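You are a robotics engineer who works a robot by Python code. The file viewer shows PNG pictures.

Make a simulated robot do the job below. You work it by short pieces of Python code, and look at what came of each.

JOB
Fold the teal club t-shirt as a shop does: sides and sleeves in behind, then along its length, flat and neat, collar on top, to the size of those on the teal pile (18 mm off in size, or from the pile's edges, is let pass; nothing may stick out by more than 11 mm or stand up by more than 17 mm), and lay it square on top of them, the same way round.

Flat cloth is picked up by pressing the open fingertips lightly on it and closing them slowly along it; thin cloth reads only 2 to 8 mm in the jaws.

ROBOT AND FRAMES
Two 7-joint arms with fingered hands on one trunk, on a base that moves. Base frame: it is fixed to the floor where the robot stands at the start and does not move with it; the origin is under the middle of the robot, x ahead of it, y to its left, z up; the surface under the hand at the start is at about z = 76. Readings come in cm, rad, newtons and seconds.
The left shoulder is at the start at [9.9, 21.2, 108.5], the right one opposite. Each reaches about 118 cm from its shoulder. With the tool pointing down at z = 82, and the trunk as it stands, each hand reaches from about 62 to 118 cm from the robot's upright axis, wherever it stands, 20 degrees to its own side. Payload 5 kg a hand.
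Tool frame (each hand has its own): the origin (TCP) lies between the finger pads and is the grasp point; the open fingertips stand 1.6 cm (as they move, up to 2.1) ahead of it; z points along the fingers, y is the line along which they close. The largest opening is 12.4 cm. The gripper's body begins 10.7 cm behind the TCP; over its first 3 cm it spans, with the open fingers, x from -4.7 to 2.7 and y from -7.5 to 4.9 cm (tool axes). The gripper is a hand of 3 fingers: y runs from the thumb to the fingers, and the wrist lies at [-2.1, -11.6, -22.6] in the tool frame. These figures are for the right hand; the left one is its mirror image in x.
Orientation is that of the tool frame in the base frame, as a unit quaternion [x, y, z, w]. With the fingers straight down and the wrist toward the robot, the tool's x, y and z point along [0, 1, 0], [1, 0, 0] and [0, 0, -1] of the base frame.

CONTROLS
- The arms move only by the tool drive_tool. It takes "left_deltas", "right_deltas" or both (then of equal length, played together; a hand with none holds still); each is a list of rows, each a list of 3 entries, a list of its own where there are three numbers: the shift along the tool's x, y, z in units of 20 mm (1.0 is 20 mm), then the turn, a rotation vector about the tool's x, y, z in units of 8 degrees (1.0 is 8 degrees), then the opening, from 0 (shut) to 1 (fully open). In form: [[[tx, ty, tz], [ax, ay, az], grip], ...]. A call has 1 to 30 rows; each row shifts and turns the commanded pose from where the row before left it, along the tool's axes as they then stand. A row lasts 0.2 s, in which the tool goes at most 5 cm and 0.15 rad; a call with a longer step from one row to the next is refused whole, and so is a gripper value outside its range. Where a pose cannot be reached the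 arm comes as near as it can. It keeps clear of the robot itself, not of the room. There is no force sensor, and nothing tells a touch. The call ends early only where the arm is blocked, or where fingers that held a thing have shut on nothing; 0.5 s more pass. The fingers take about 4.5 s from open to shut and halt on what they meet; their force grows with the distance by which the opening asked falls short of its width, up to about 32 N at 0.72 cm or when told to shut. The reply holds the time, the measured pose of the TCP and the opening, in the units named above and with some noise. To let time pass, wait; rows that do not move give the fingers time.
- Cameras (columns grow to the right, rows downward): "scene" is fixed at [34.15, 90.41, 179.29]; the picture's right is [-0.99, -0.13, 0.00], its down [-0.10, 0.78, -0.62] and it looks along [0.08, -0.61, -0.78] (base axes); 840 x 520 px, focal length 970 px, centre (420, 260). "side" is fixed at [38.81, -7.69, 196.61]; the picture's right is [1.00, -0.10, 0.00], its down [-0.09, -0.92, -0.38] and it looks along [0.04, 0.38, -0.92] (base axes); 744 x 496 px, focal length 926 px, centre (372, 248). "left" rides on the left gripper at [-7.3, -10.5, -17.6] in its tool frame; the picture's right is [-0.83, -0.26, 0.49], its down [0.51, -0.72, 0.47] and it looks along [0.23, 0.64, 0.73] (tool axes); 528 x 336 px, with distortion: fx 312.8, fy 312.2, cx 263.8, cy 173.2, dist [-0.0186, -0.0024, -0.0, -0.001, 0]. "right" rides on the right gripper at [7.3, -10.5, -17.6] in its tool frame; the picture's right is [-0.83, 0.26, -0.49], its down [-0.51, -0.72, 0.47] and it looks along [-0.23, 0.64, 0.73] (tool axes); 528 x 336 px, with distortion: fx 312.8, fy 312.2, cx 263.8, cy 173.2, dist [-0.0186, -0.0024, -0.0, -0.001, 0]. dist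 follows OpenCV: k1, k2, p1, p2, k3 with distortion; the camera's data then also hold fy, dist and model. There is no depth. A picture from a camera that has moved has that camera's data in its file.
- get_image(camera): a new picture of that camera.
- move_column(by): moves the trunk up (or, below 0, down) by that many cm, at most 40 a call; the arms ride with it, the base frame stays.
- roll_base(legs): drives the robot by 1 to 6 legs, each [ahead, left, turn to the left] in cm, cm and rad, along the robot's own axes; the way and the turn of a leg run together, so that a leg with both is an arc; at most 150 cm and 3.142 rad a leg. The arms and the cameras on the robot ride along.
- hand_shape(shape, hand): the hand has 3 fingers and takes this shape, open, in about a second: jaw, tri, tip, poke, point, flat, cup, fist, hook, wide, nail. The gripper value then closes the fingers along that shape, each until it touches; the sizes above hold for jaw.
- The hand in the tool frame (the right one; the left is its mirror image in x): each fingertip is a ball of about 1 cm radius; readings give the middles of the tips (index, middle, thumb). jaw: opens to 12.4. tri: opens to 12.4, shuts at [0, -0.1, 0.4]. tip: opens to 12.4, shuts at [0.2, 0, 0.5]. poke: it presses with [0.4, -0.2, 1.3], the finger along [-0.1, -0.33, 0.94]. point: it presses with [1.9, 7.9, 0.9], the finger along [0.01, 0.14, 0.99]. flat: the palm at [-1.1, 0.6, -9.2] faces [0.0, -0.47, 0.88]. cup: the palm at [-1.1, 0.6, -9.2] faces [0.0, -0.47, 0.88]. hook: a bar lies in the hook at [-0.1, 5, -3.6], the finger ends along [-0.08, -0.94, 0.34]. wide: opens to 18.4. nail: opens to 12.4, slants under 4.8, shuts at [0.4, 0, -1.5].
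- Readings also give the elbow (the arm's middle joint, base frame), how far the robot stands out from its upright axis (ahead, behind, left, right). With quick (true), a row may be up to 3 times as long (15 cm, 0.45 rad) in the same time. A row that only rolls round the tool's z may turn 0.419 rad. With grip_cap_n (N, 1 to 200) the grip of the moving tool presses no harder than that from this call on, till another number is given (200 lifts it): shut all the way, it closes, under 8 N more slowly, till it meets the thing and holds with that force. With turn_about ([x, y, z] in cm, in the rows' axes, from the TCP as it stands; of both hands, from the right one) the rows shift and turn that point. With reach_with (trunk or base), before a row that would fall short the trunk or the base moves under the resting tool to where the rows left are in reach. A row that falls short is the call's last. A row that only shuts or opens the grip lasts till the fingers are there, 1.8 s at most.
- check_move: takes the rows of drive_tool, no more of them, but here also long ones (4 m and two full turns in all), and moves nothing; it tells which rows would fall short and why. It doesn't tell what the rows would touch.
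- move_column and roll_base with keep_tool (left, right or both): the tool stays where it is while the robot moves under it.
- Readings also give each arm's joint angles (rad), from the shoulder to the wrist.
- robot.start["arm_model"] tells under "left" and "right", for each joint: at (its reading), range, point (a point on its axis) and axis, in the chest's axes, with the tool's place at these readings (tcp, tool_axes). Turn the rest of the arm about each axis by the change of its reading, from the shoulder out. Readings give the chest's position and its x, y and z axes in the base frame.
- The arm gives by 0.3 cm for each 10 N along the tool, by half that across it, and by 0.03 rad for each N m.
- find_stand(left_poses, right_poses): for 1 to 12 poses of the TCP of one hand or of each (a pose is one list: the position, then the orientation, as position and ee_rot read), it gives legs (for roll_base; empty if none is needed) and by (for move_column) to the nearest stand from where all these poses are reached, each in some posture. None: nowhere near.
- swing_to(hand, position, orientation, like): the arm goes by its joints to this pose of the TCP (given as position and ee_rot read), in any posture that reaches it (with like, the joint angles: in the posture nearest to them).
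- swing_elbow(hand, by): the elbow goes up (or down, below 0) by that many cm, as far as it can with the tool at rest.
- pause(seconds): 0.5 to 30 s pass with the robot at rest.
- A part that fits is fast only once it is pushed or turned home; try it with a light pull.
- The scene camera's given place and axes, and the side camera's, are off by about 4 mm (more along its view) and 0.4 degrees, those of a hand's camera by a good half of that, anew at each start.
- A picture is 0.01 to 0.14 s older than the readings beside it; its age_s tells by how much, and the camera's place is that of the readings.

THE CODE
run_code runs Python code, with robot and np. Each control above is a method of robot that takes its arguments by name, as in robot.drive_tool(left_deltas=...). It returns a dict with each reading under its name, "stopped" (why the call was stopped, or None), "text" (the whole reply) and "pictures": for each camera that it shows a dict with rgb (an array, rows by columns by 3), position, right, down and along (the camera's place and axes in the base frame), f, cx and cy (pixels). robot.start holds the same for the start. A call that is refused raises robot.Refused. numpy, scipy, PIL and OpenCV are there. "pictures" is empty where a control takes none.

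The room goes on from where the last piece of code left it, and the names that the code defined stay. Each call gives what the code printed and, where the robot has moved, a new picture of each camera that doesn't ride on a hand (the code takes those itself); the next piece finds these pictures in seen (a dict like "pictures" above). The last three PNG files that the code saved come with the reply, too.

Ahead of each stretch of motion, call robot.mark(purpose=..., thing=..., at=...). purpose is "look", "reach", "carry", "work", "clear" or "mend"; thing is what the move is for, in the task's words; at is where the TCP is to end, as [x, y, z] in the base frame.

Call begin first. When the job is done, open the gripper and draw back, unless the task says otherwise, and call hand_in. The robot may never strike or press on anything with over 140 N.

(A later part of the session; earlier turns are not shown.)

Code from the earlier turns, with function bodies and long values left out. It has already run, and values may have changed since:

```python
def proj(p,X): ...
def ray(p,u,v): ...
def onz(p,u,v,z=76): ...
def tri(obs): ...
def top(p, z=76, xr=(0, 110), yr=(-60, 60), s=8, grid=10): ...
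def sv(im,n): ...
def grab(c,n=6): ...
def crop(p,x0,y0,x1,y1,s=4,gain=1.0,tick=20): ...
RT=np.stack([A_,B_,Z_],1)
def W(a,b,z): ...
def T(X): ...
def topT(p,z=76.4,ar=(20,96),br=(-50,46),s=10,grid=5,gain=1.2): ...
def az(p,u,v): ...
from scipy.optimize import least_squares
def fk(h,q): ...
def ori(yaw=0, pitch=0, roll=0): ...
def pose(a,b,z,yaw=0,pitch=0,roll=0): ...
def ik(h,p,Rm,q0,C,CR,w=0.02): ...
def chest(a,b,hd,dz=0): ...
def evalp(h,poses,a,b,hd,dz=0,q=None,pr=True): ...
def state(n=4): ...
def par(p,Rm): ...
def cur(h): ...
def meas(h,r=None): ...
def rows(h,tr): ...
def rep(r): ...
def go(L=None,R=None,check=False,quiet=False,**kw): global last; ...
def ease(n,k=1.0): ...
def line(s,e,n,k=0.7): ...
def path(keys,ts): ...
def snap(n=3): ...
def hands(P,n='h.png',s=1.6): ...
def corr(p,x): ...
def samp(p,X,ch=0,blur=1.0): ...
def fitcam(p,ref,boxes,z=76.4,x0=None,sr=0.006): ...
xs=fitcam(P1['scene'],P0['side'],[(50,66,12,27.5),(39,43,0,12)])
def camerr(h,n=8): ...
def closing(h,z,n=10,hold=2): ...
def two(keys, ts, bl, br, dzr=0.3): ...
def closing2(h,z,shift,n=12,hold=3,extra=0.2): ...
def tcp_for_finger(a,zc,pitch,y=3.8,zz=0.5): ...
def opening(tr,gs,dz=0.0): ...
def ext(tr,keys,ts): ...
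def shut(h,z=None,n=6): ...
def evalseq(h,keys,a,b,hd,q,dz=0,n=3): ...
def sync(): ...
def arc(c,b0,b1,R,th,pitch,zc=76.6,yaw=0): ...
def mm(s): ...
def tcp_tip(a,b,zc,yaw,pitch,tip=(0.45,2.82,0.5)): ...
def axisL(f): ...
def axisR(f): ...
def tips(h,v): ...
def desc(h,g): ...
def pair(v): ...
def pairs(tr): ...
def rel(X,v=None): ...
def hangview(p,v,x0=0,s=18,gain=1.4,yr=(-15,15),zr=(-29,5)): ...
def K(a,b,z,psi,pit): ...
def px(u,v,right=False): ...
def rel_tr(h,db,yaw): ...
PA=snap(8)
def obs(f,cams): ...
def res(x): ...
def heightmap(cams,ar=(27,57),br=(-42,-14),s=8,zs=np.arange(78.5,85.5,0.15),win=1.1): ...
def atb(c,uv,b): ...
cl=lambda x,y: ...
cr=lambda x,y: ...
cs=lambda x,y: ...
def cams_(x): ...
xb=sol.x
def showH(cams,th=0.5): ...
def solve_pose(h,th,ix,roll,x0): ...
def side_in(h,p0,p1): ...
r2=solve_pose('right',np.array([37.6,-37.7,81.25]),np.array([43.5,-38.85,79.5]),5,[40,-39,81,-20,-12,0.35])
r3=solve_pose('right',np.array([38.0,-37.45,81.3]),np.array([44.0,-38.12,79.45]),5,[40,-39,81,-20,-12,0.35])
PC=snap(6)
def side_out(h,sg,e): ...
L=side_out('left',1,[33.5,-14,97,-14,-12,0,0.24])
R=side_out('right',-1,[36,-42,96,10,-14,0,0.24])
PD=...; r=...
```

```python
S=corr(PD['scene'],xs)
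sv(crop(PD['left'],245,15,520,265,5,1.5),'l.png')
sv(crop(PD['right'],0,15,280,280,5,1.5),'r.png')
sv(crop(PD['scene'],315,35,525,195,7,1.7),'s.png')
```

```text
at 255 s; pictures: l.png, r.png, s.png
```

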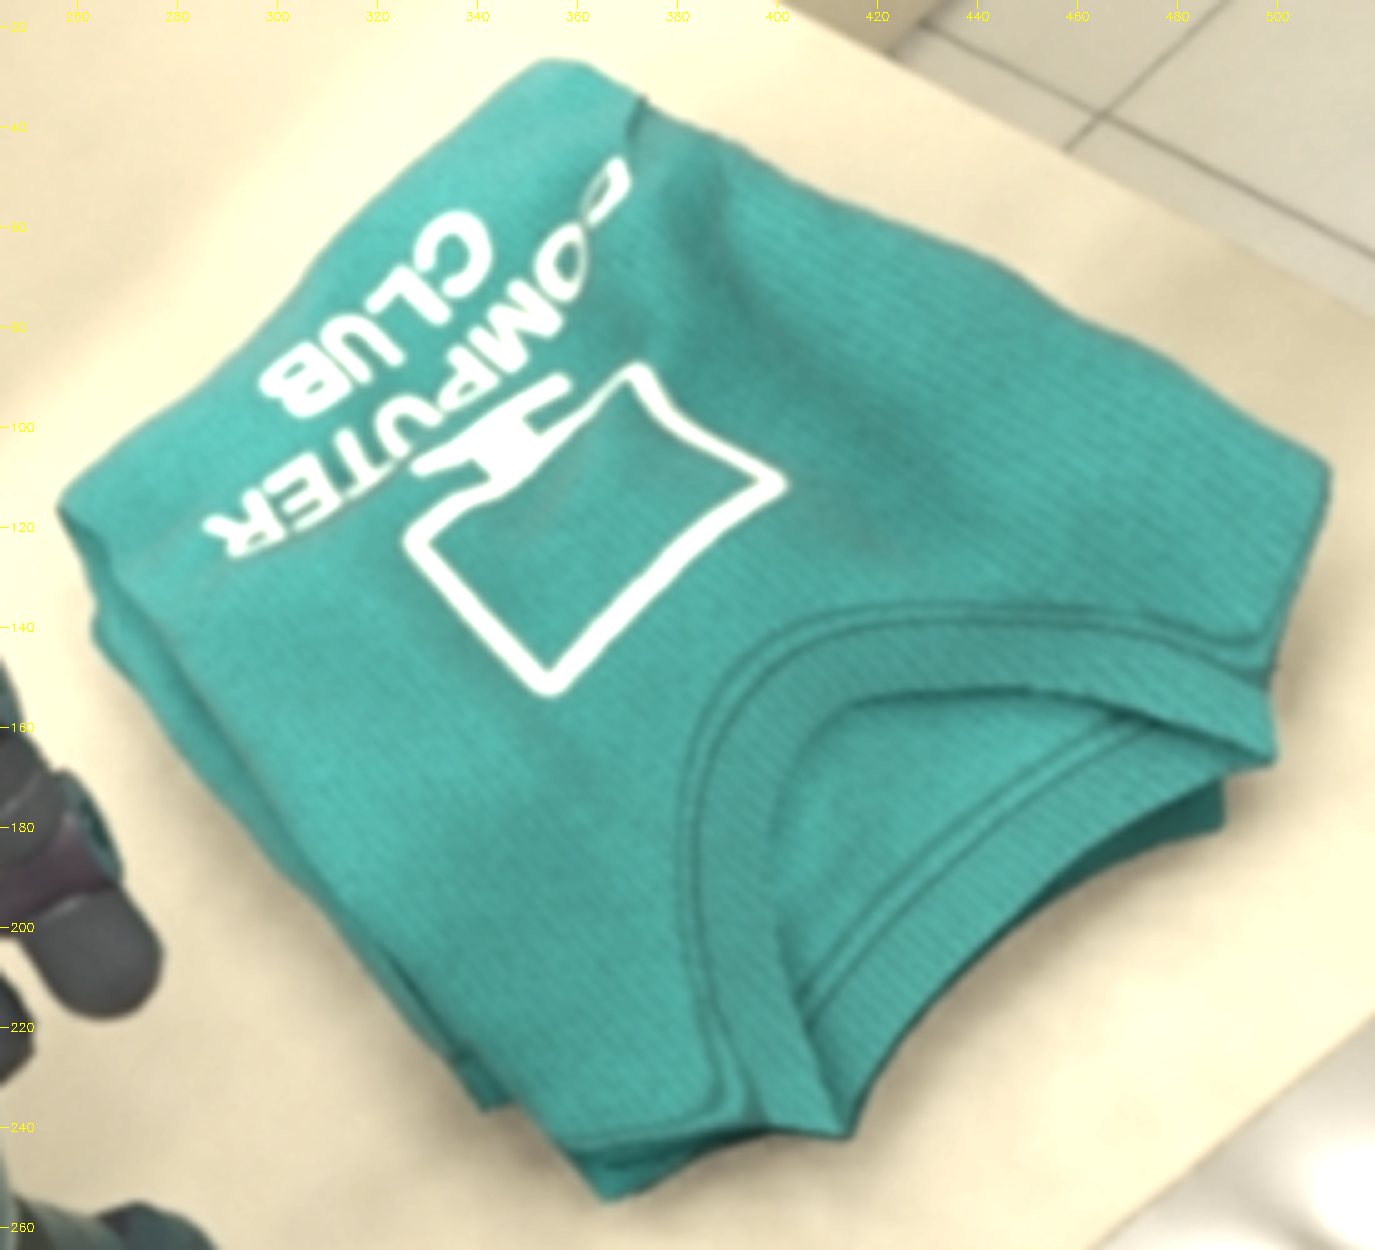

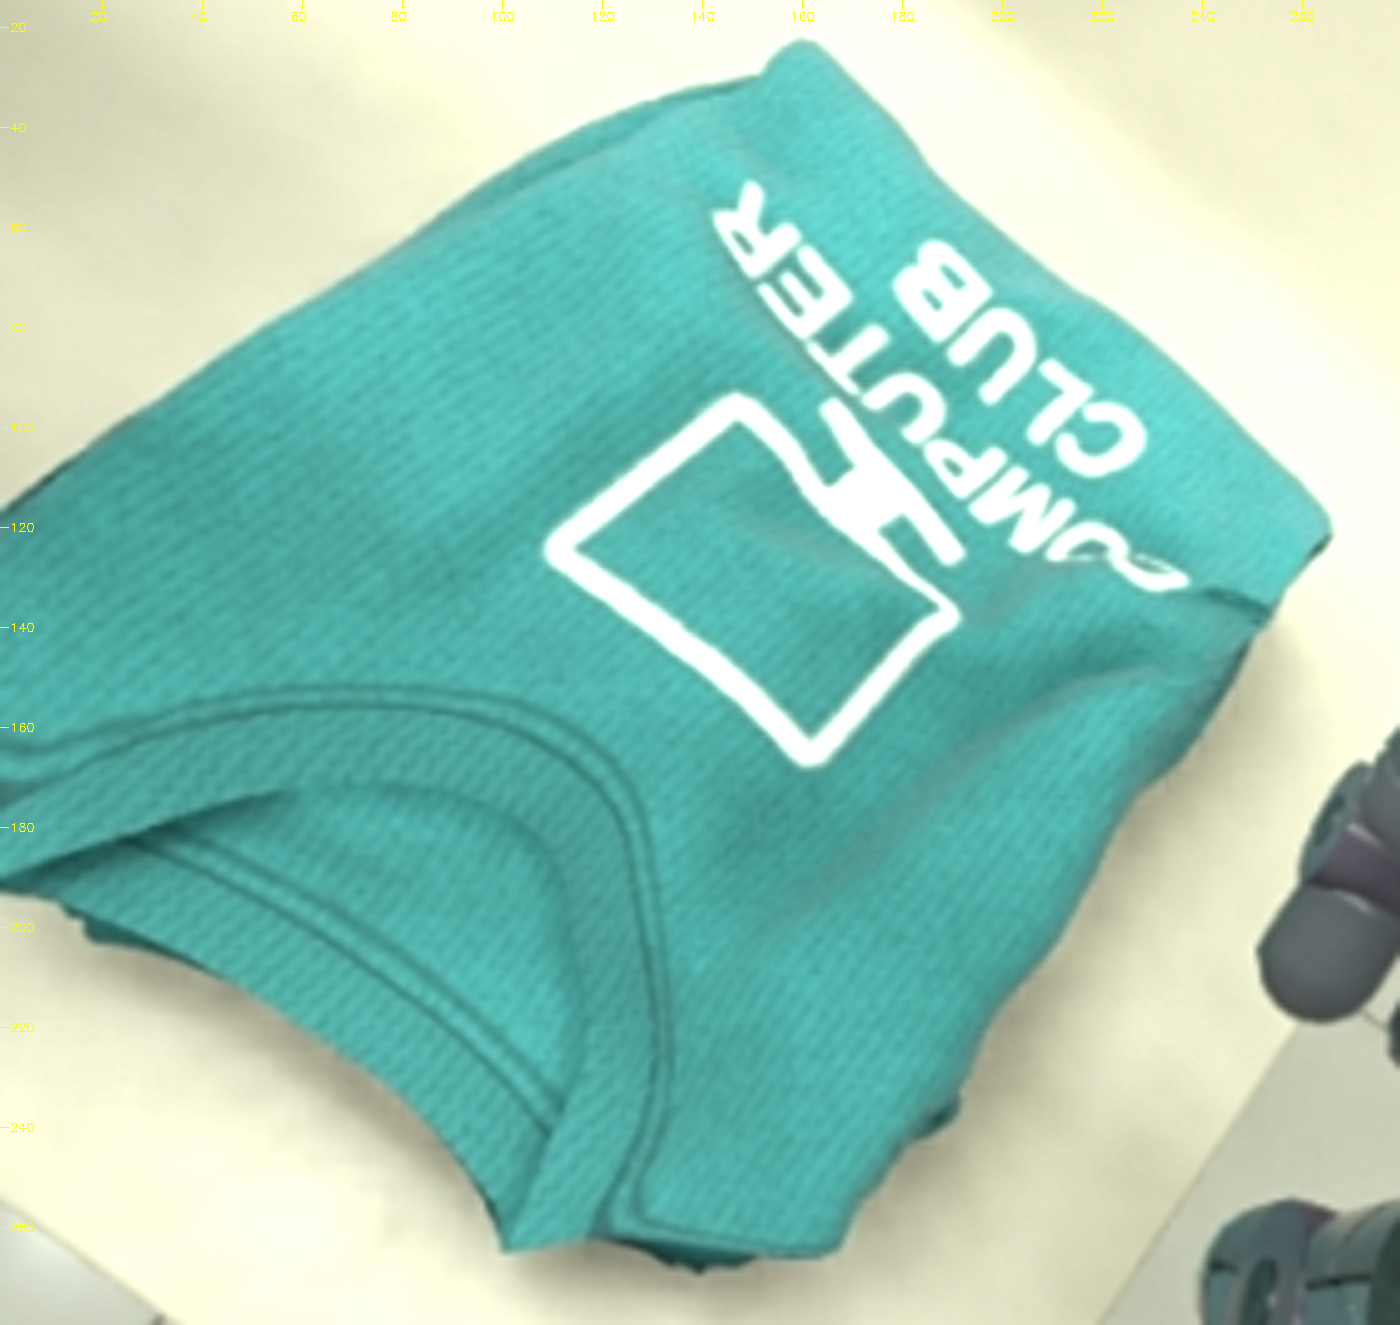

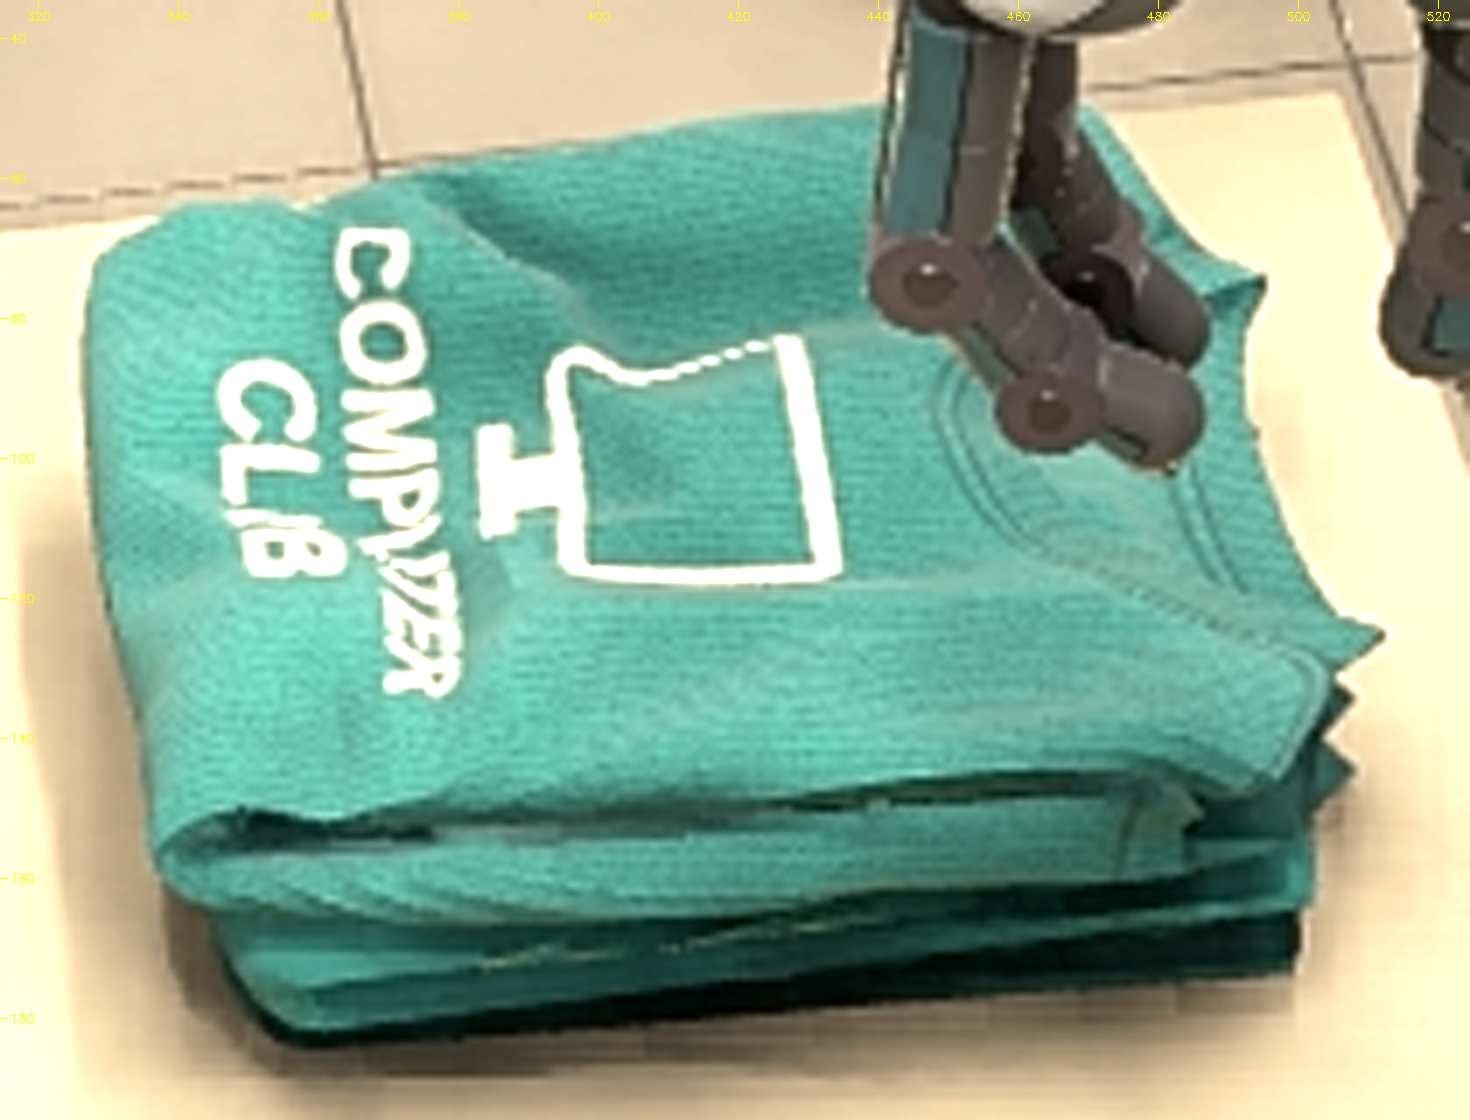

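```python
cl=lambda x,y:(245+x/5-.5,15+y/5-.5); cr=lambda x,y:(0+x/5-.5,15+y/5-.5); cs=lambda x,y:(315+x/7-.5,35+y/7-.5)
F={'monNL':((549,684),(556,550),(830,569)),'monNR':((776,485),(808,756),(788,343)),'monFL':((414,542),(738,405),(576,569)),'monFR':((637,372),(950,616),(570,356)),
'colL':((850,1138),None,(1386,634)),'colR':((1276,761),(505,1253),(1266,277)),
'stL':((419,467),(828,407),(494,528)),'stR':((563,383),(956,555),(496,432)),'R':((234,550),(720,217),(436,692)),'CLUB_C':((466,221),(1138,440),(262,366))}
X2={'hemL':((484,1112),None,(1192,825)),'farL':((58,508),(802,42),(160,850)),'farR':((555,60),(1330,530),(95,265)),'shR':((1328,468),(832,1250),None),'shL':((565,1140),None,(1252,795)),'C':((620,166),(1182,582),(372,236)),'crease':((643,98),(1275,605),(303,210)),'pileTipR':((1222,825),None,None)}
del X2['pileTipR']
def cams_(x): return corr(PD['left'],np.r_[x[0:3],x[3:6]]),corr(PD['right'],np.r_[x[6:9],x[9:12]]),S
sol=least_squares(res,xb); xd=sol.x; print(xd.round(4)); cams=cams_(xd); camsD=cams
for n,f in {**F,**X2}.items():
    X,e=tri(obs(f,cams)); print(n,T(X).round(2),np.abs(e).max())
showH(cams,0.45)
for uv,bs in(((342,63.5),(-36,-37)),((370,60),(-35.5,-36.5)),((380,58.5),(-35.5,-36.5)),((400,55),(-36,-37)),((420,51),(-37,-38)),((438,50),(-37,-38))): print(uv,[atb(S,uv,b) for b in bs])
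sv(np.hstack([topT(c,82.5,(26,58),(-42,-14),18,5,1.5) for c in cams]),'t.png')
```

```text
[ 0.107  -0.2343  0.2782 -0.0043 -0.0046  0.0074  0.1479  0.1476 -0.3011  0.0054  0.0045 -0.0126]
monNL [ 40.17 -25.05  81.78] 0.4
monNR [ 39.93 -31.76  82.03] 0.3
monFL [ 45.35 -25.41  82.13] 0.4
monFR [ 44.56 -31.97  82.1 ] 0.2
colL [ 28.77 -22.51  80.58] 0.1
colR [ 28.94 -33.76  80.6 ] 0.3
stL [ 46.8  -26.84  82.17] 0.9
stR [ 46.34 -31.    81.1 ] 0.2
R [ 48.71 -22.1   82.36] 0.5
CLUB_C [ 51.18 -32.41  82.45] 0.9
hemL [ 33.98 -17.23  81.08] 0.1
farL [ 54.72 -19.55  81.34] 0.2
farR [ 54.13 -37.76  81.  ] 1.2
shR [ 32.27 -38.62  81.81] 0.4
shL [ 32.49 -18.15  80.75] 0.5
C [ 48.48 -35.42  83.15] 1.0
crease [ 49.9  -37.43  82.54] 2.2
       -18   -20   -22   -24   -26   -28   -30   -32   -34   -36   -38   -40
  55     .  81.2     .  80.2  80.0  80.2  80.8  81.1  80.9  81.1  81.2     .
  54     .  81.2     .     .     .     .  81.2  81.2  81.1  81.1  81.5     .
  53     .  81.2     .     .  82.6  81.7  81.5  82.0  82.0  81.4  81.7     .
  52  79.9     .     .  82.6  82.6  81.7  81.5  82.0  82.1  82.1  82.1     .
  51  79.9     .  82.6  82.6  82.4     .  81.5  82.0  82.1  82.3  82.1     .
  50  79.9     .  82.6  82.4  82.3     .  81.4  81.8  82.0     .  82.0     .
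  49     .  81.8  82.4  82.4     .  81.1  80.9  81.4  81.8  83.2  82.0     .
  48     .  82.0  82.4  81.7  81.4  81.2  80.9  81.2  83.3  83.2     .     .
  47  82.0  82.0  82.3  81.7  82.0  81.5  81.4  81.2  83.3  83.3     .     .
  46  81.8  82.0  82.1  82.1  82.0  81.7  81.5  81.5  83.2     .     .     .
  45     .  81.8  82.0  82.0  82.0  81.7  81.7  81.8  83.0     .     .     .
  44     .  81.8  82.0  82.0  82.0  81.8  81.7  81.8  82.0  82.9     .     .
  43     .     .  81.8  81.8  81.8  81.8  81.7  81.7  81.8  82.9  82.7  82.4
  42     .     .  81.8  81.8  81.8  82.4  81.8  81.7  81.7  82.7  82.6  82.6
  41     .     .  81.8  81.8  81.8  82.4  82.4  81.8  81.8  82.7  82.6  82.6
  40     .     .  81.8  81.8  82.0  82.4  82.6  82.1  82.0  82.7  82.6  82.6
  39     .     .  81.8  81.8  82.0  82.4  82.6  82.1  82.0     .  82.6  82.6
  38     .     .     .  81.8  82.0  82.4  82.4  82.1     .     .     .     .
  37     .     .     .  81.8  82.0  82.1  82.3     .     .     .     .     .
  36     .     .     .  82.0  81.8  81.8     .     .     .     .     .     .
  35     .     .     .     .     .     .     .     .     .     .     .     .
  34     .     .     .     .     .     .     .     .     .     .     .     .
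  33     .  80.5  80.2     .     .     .     .     .     .     .     .     .
  32  80.5  80.2  80.2     .     .     .     .     .     .     .     .     .
  31  80.2  80.2     .     .     .  78.7     .     .     .     .     .     .
  30  80.2  80.3     .     .  79.3  78.5     .     .     .     .     .     .
  29  80.2     .     .     .  79.0  78.5  78.5     .     .     .     .     .
(342, 63.5) [array([ 52.1, -36. ,  83.9]), array([ 52. , -37. ,  83.1])]
(370, 60) [array([ 47.9, -35.5,  84.5]), array([ 47.8, -36.5,  83.6])]
(380, 58.5) [array([ 46.4, -35.5,  84.6]), array([ 46.3, -36.5,  83.7])]
(400, 55) [array([ 43.3, -36. ,  84.4]), array([ 43.2, -37. ,  83.5])]
(420, 51) [array([ 40.1, -37. ,  83.9]), array([ 40. , -38. ,  83.1])]
(438, 50) [array([ 37.4, -37. ,  83.7]), array([ 37.2, -38. ,  82.9])]
at 255 s; pictures: t.png
```

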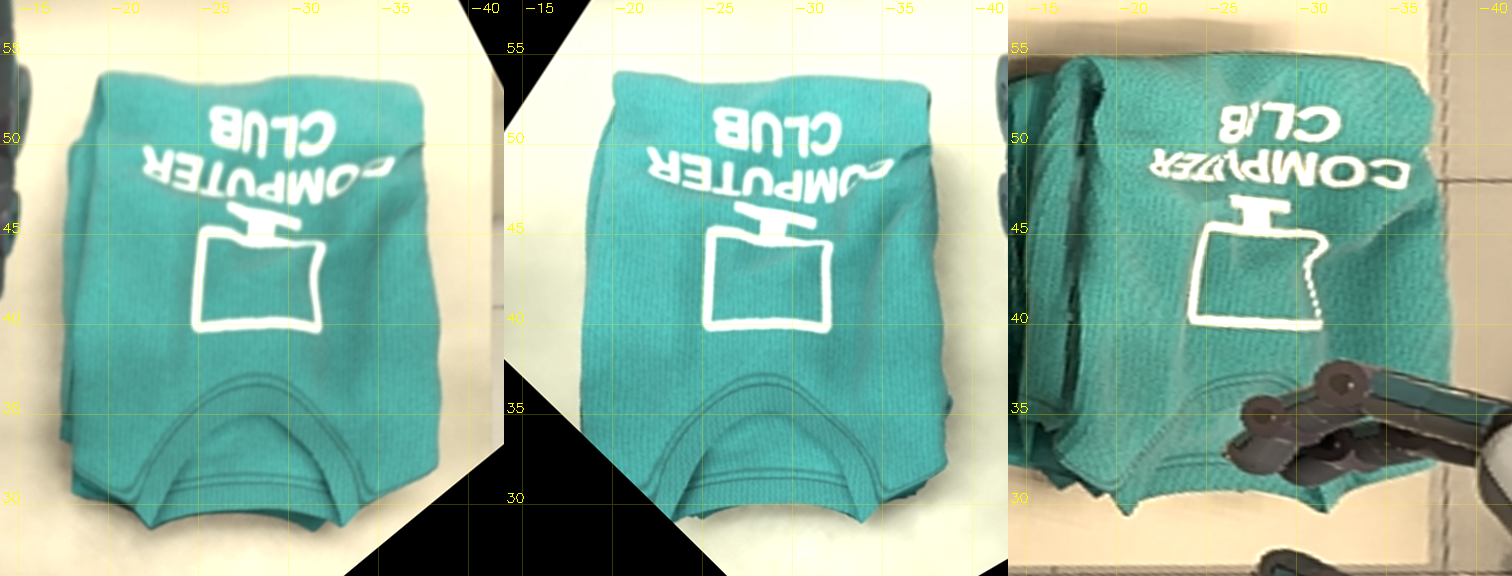

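```python
g=0.24
k=[cur('right'),[38.6,-36.6,87.0,14,-8,0,g],[39.8,-36.0,83.85,14,-8,0,g],[45,-34.8,83.7,14,-8,0,g],[50.5,-33.4,83.7,14,-8,0,g],[52.3,-33.2,86.5,14,-10,0,g],[46,-38,93,12,-14,0,g]]
R=path(k,[0,6,10,16,22,25,30])
r=go(None,R,check=True)
if 'every row is in reach' in r['text']:
    robot.mark(purpose='work',thing='teal club t-shirt, smooth its top flat',at=list(W(50.5,-33.4,83.7)))
    r=go(None,R)
    PE=snap(8); hands(PE)
    sv(crop(PE['scene'],315,35,525,195,7,1.7),'s.png')
    sv(np.hstack([topT(corr(PE[c],x),81.5,(24,60),(-45,-10),22,5,1.3) for c,x in(('left',xd[:6]),('right',xd[6:]))]),'t.png')
```

```text
every row is in reach
right fingertips at the last pose, as now bent (base frame): [[56.6, -21.3, 91.9], [57.7, -23.3, 91.9], [52.8, -24.3, 93.3]]
t 261.9 stopped None
left cmd [ 33.5  -14.    97.   -14.   -12.     0.     0.24] 
   meas [ 33.6  -13.91  96.93 -14.07 -12.26   0.2 ] w 2.99 tips [[-0.85, 2.48, 0.5], [1.59, 2.55, 0.53], [0.0, -2.64, 0.28]] 
   q [2.543, 0.155, -1.587, 1.988, 1.468, -1.395, 1.421] elb [ 26.  34. 125.]
right cmd [ 46.   -38.    93.    12.   -14.    -0.     0.24] 
   meas [ 45.98 -37.94  93.08  12.02 -13.97   0.14] w 3.09 tips [[0.76, 2.51, 0.48], [-1.46, 2.48, 0.51], [-0.01, -2.57, 0.34]] 
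   q [2.421, 1.553, -1.588, 2.04, 1.48, -1.393, 0.492] elb [  5. -67. 110.]
at 262 s; pictures: scene, side, h.png, s.png, t.png
```

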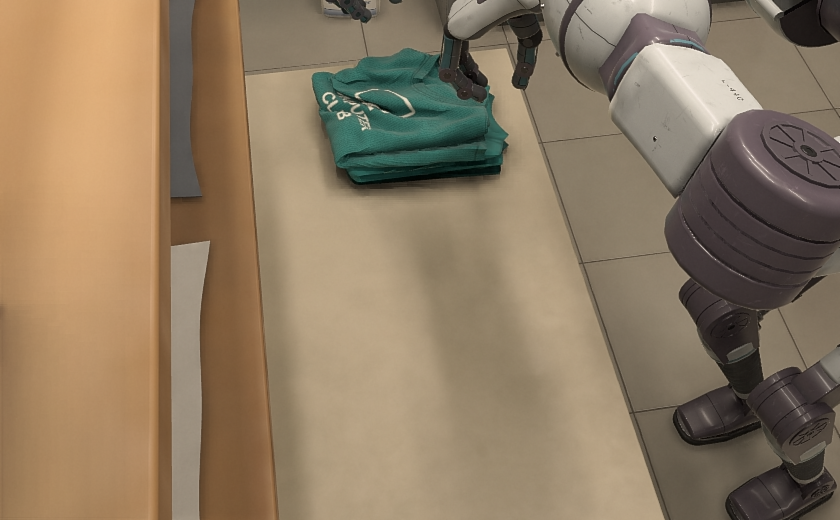

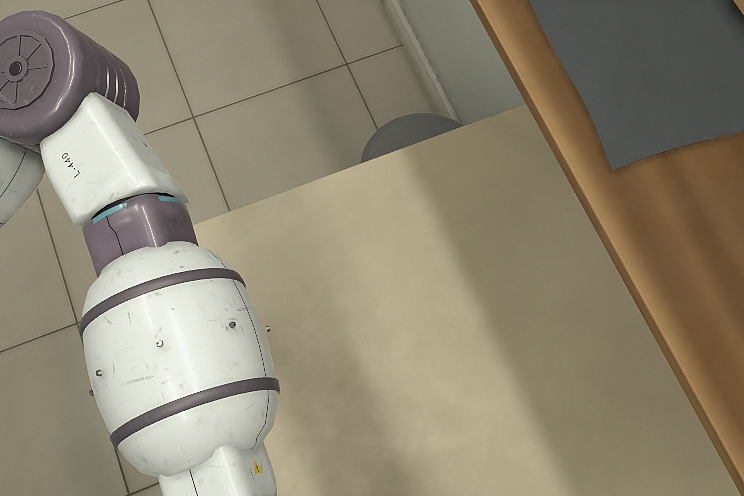

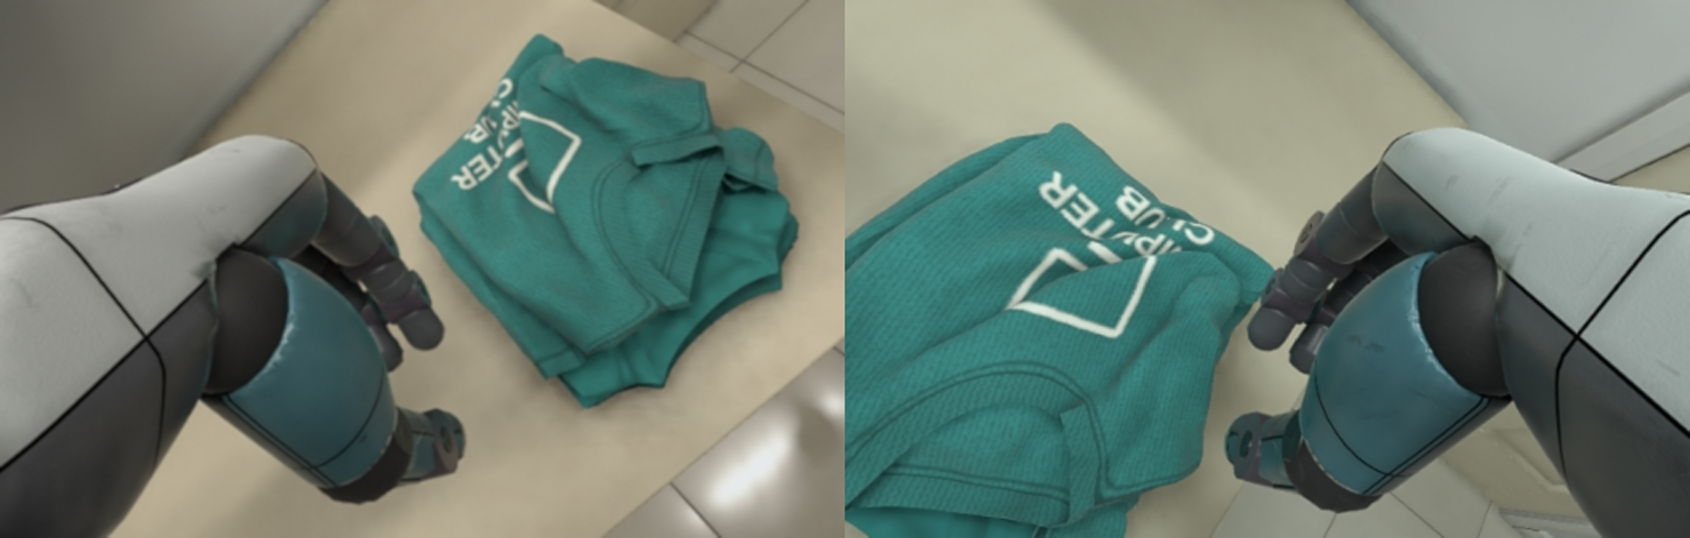

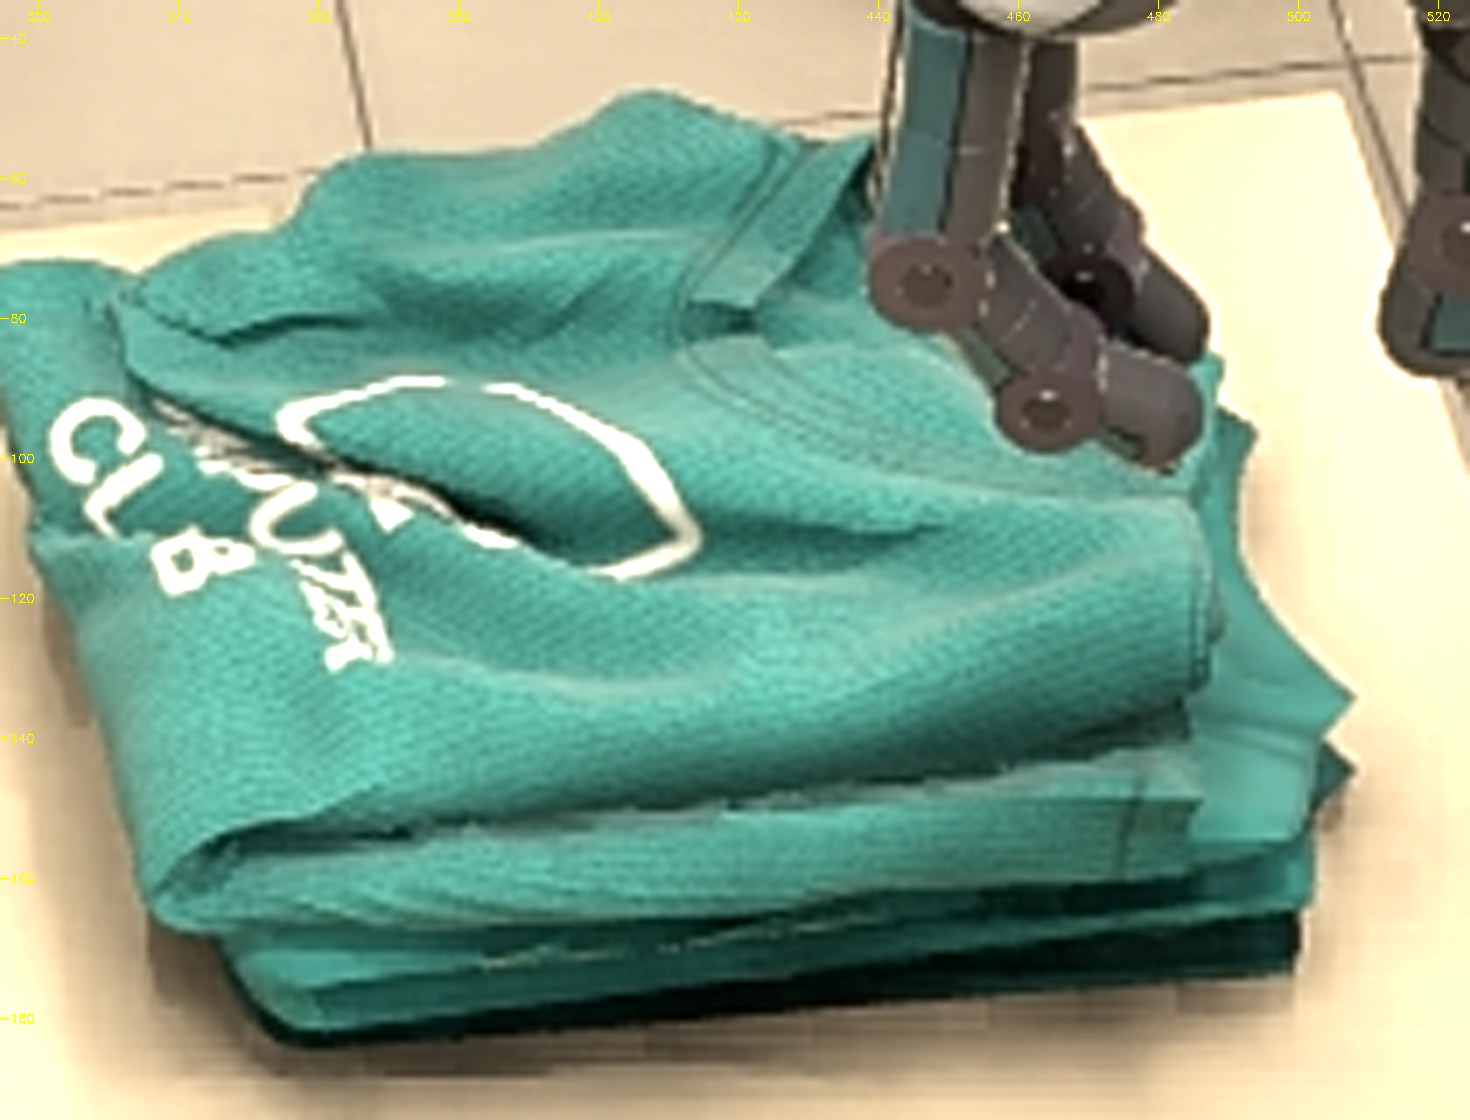

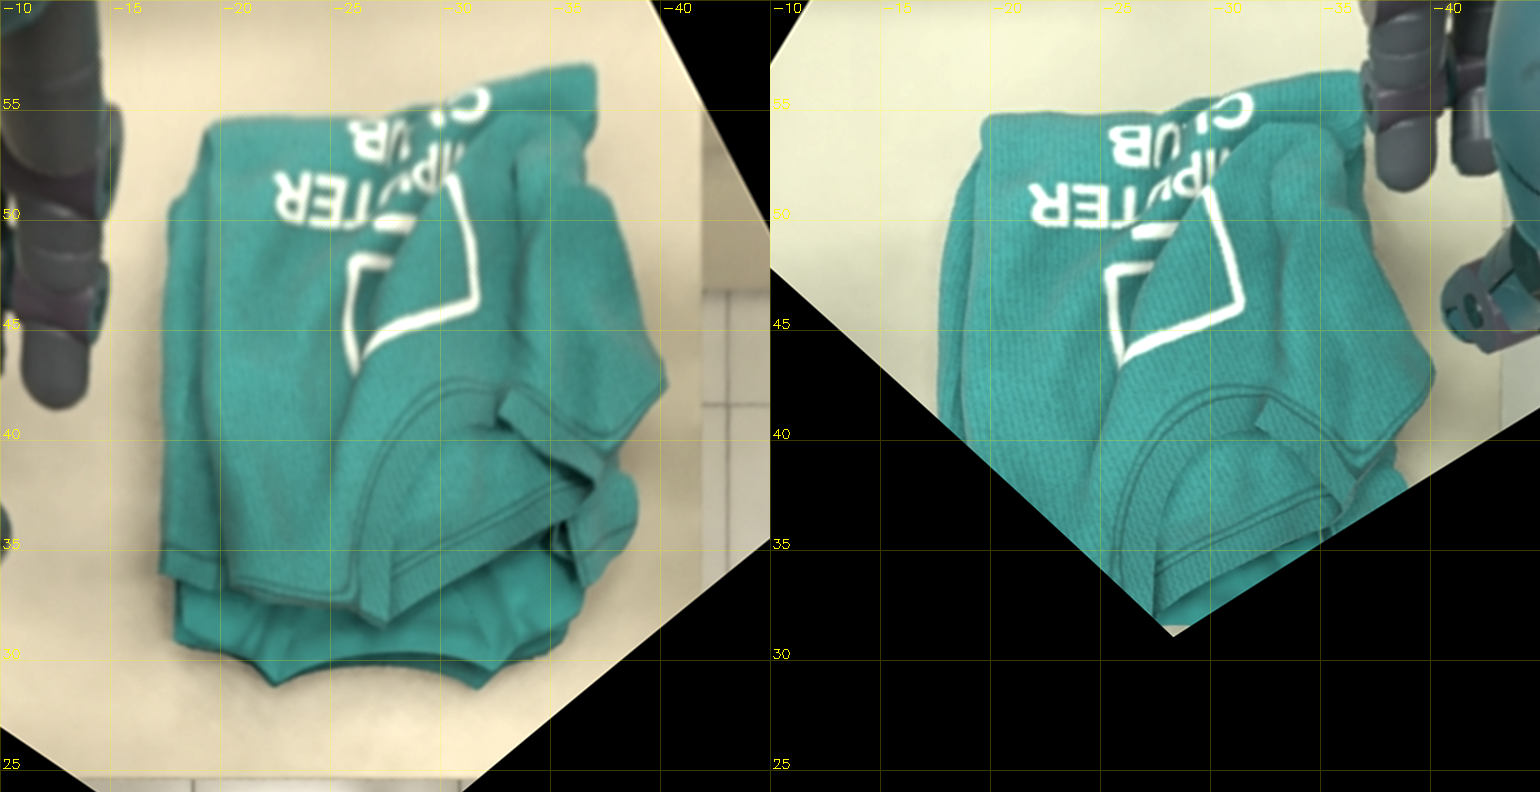

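```python
S=corr(PE['scene'],xs)
sv(crop(PE['left'],245,10,520,265,5,1.6),'l.png')
sv(crop(PE['right'],0,70,290,336,5,1.6),'r.png')
```

```text
at 262 s; pictures: l.png, r.png
```

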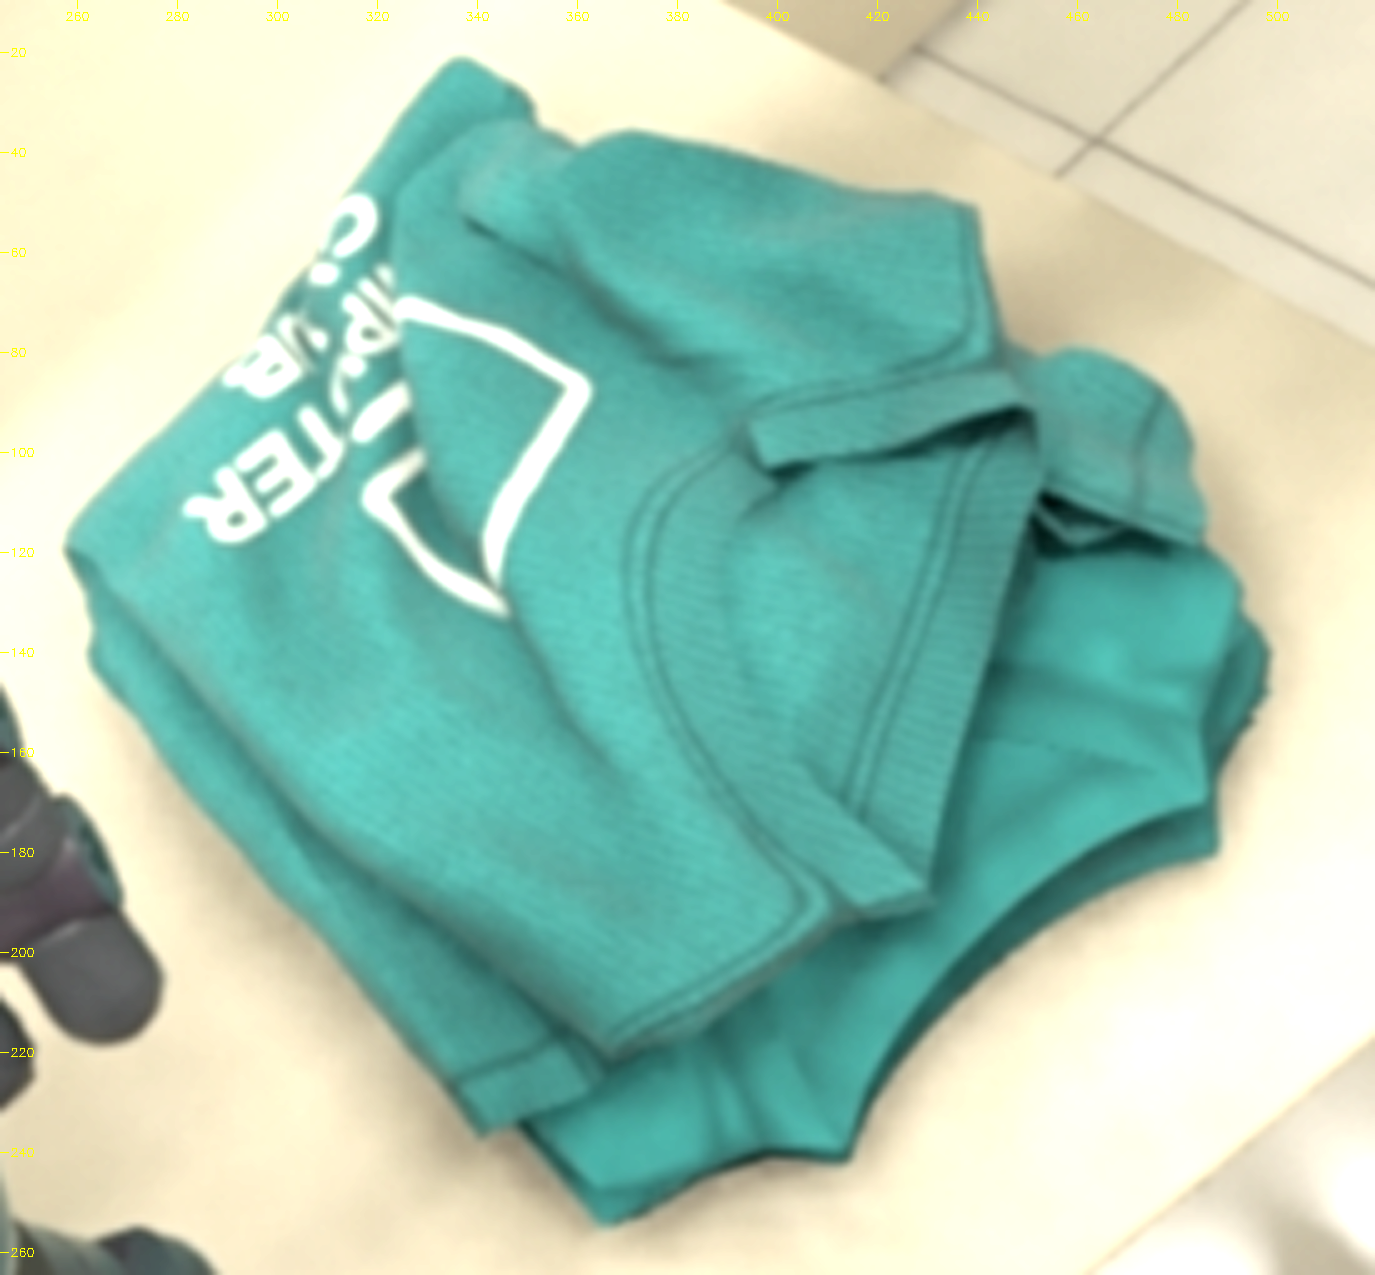

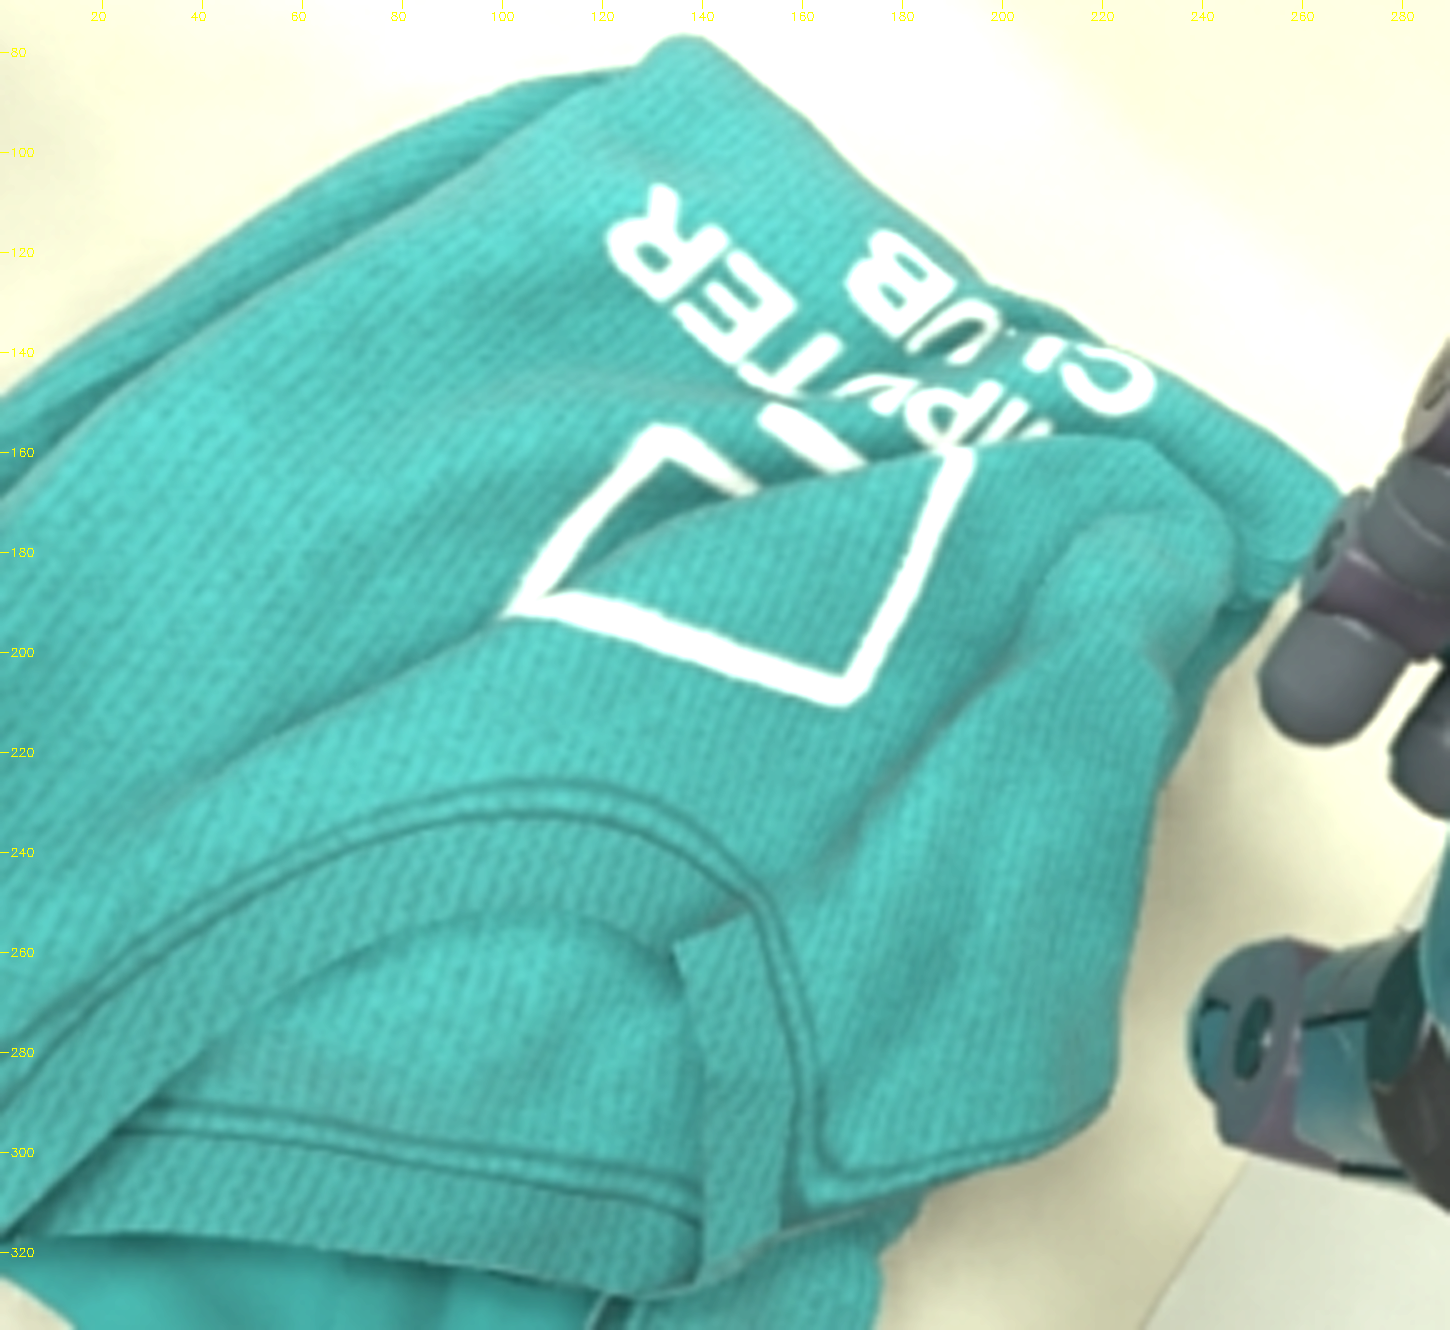

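```python
cl=lambda x,y:(245+x/5-.5,10+y/5-.5); cr=lambda x,y:(0+x/5-.5,70+y/5-.5); cs=lambda x,y:(315+x/7-.5,35+y/7-.5)
F={'monNR':((580,387),(848,693),(430,381)),'monFL':((374,497),(660,436),None),'kink':((765,472),(675,943),(760,305)),'R':((228,535),(615,232),(380,658)),'CLUB_C':((358,203),(1148,385),(95,405)),'monTop':((402,305),(965,457),(283,425))}
X2={'shR':((975,207),(1110,1100),(650,92)),'neckR':((985,355),(825,1190),(790,140)),'colR':((1035,410),(700,1287),(872,137)),'colL':((932,900),(0,1243),(1222,630)),'shL':((612,1050),None,(1188,700)),'neckL':((820,900),None,(1195,520)),'farR':((462,58),None,(0,268)),'farL':((66,548),(685,36),(155,905)),'hemL':((482,1137),None,(1200,800)),'collar mid':((628,560),(520,782),(672,335))}
def cams_(x): return corr(PE['left'],np.r_[x[0:3],x[3:6]]),corr(PE['right'],np.r_[x[6:9],x[9:12]]),S
def res2(y): return res(np.r_[xd[:6],y])
sol=least_squares(res2,xd[6:]); xe=np.r_[xd[:6],sol.x]; print(xe.round(4)); cams=cams_(xe); camsE=cams
for n,f in {**F,**X2}.items():
    X,e=tri(obs(f,cams)); print(n,T(X).round(2),np.abs(e).max())
sv(np.hstack([topT(c,83.3,(26,60),(-43,-14),18,5,1.5) for c in cams]),'t.png')
```

```text
[ 0.107  -0.2343  0.2782 -0.0043 -0.0046  0.0074  0.2078  0.152  -0.3433 -0.0046 -0.0009  0.    ]
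monNR [ 46.79 -31.83  81.3 ] 5.5
monFL [ 47.33 -25.91  82.72] 0.0
kink [ 40.62 -32.2   82.73] 2.8
R [ 49.68 -22.68  82.84] 0.8
CLUB_C [ 54.88 -31.75  82.47] 2.2
monTop [ 50.96 -30.12  82.78] 0.5
shR [ 42.35 -39.98  82.45] 8.8
neckR [ 39.09 -36.87  83.07] 1.9
colR [ 37.19 -36.18  83.52] 1.1
colL [ 31.44 -27.58  77.14] 9.8
shL [ 33.48 -20.57  81.32] 0.6
neckL [ 32.61 -25.72  81.63] 3.7
farR [ 56.3  -36.71  82.09] 0.0
farL [ 55.06 -19.36  80.13] 0.9
hemL [ 33.87 -17.23  81.78] 0.1
collar mid [ 41.58 -28.87  84.15] 8.7
at 262 s; pictures: t.png
```

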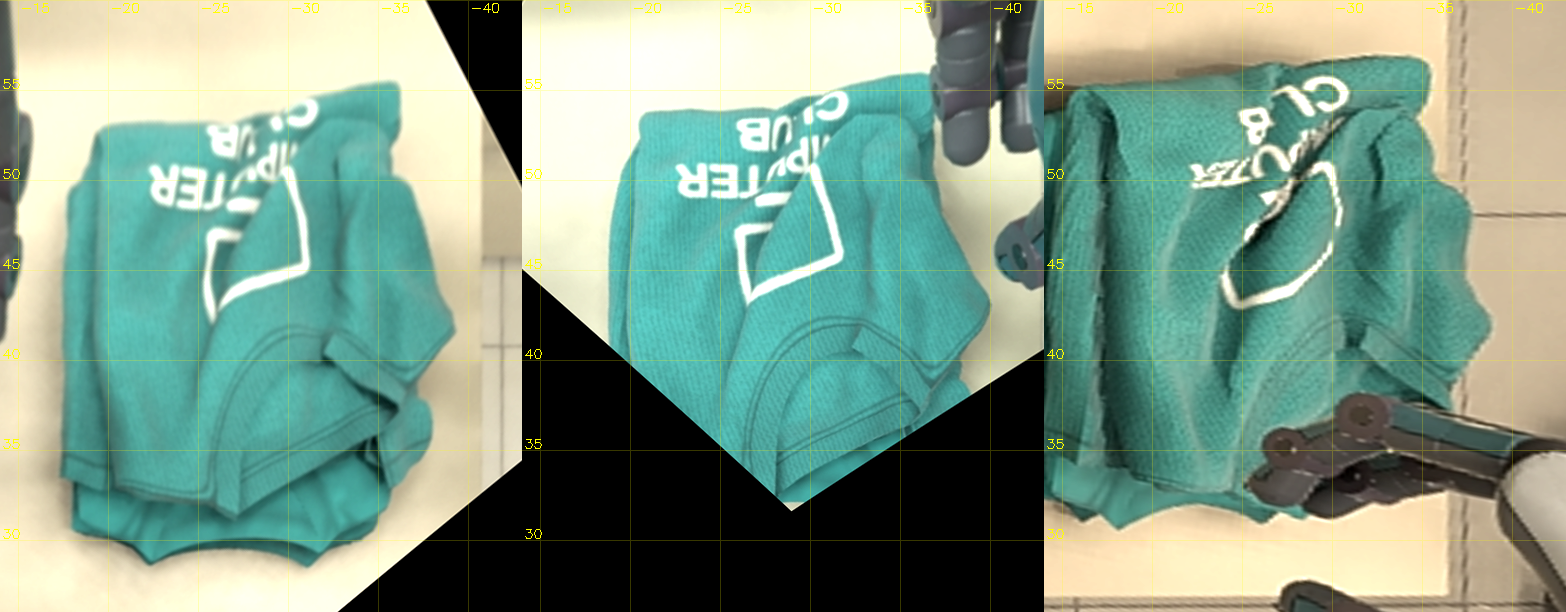

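```python
def touch(h,a,b,zb,yaw,pitch=-8,g=0.24):
    # TCP pose that puts the middle of the two distal finger links at (a,b) with their underside at zb (scene frame)
    s=-1 if h=='left' else 1
    off=RT.T@ori(yaw,pitch,0)@np.array([-0.35*s,3.4,0.3])
    d={'left':(-0.2,0.4,-0.05),'right':(0.2,-0.25,0.25)}[h]
    return np.array([a-off[0]+d[0],b-off[1]+d[1],zb+1.85+d[2],yaw,pitch,0,g])
yr,yl=35,-22
def up(v,dz): v=v.copy(); v[2]+=dz; return v
R0=touch('right',41.8,-36.2,81.9,yr); R1=touch('right',33.5,-35.7,81.45,yr)
L0=touch('left',36,-25,81.3,yl); L1=touch('left',34.1,-20.9,81.3,yl)
print(R0.round(1),R1.round(1),L0.round(1),L1.round(1))
R=path([cur('right'),up(R0,3.5),R0,R0*0.55+R1*0.45,R1],[0,7,12,19,29])
L=path([cur('left'),up(L0,3.5),L0,L0*0.85+L1*0.15,L1],[0,8,13,19,29])
r=go(L,R,check=True)
```

```text
[ 39.1 -38.1  84.   35.   -8.    0.    0.2] [ 30.8 -37.6  83.6  35.   -8.    0.    0.2] [ 32.6 -23.7  83.1 -22.   -8.    0.    0.2] [ 30.7 -19.6  83.1 -22.   -8.    0.    0.2]
every row is in reach
left fingertips at the last pose, as now bent (base frame): [[37.4, -10.8, 82.1], [37.6, -8.4, 82.1], [32.4, -9.5, 83.1]]
right fingertips at the last pose, as now bent (base frame): [[41.1, -24.8, 82.7], [42.9, -26.2, 82.7], [38.6, -29.2, 83.6]]
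at 262 s; pictures: scene, side
```

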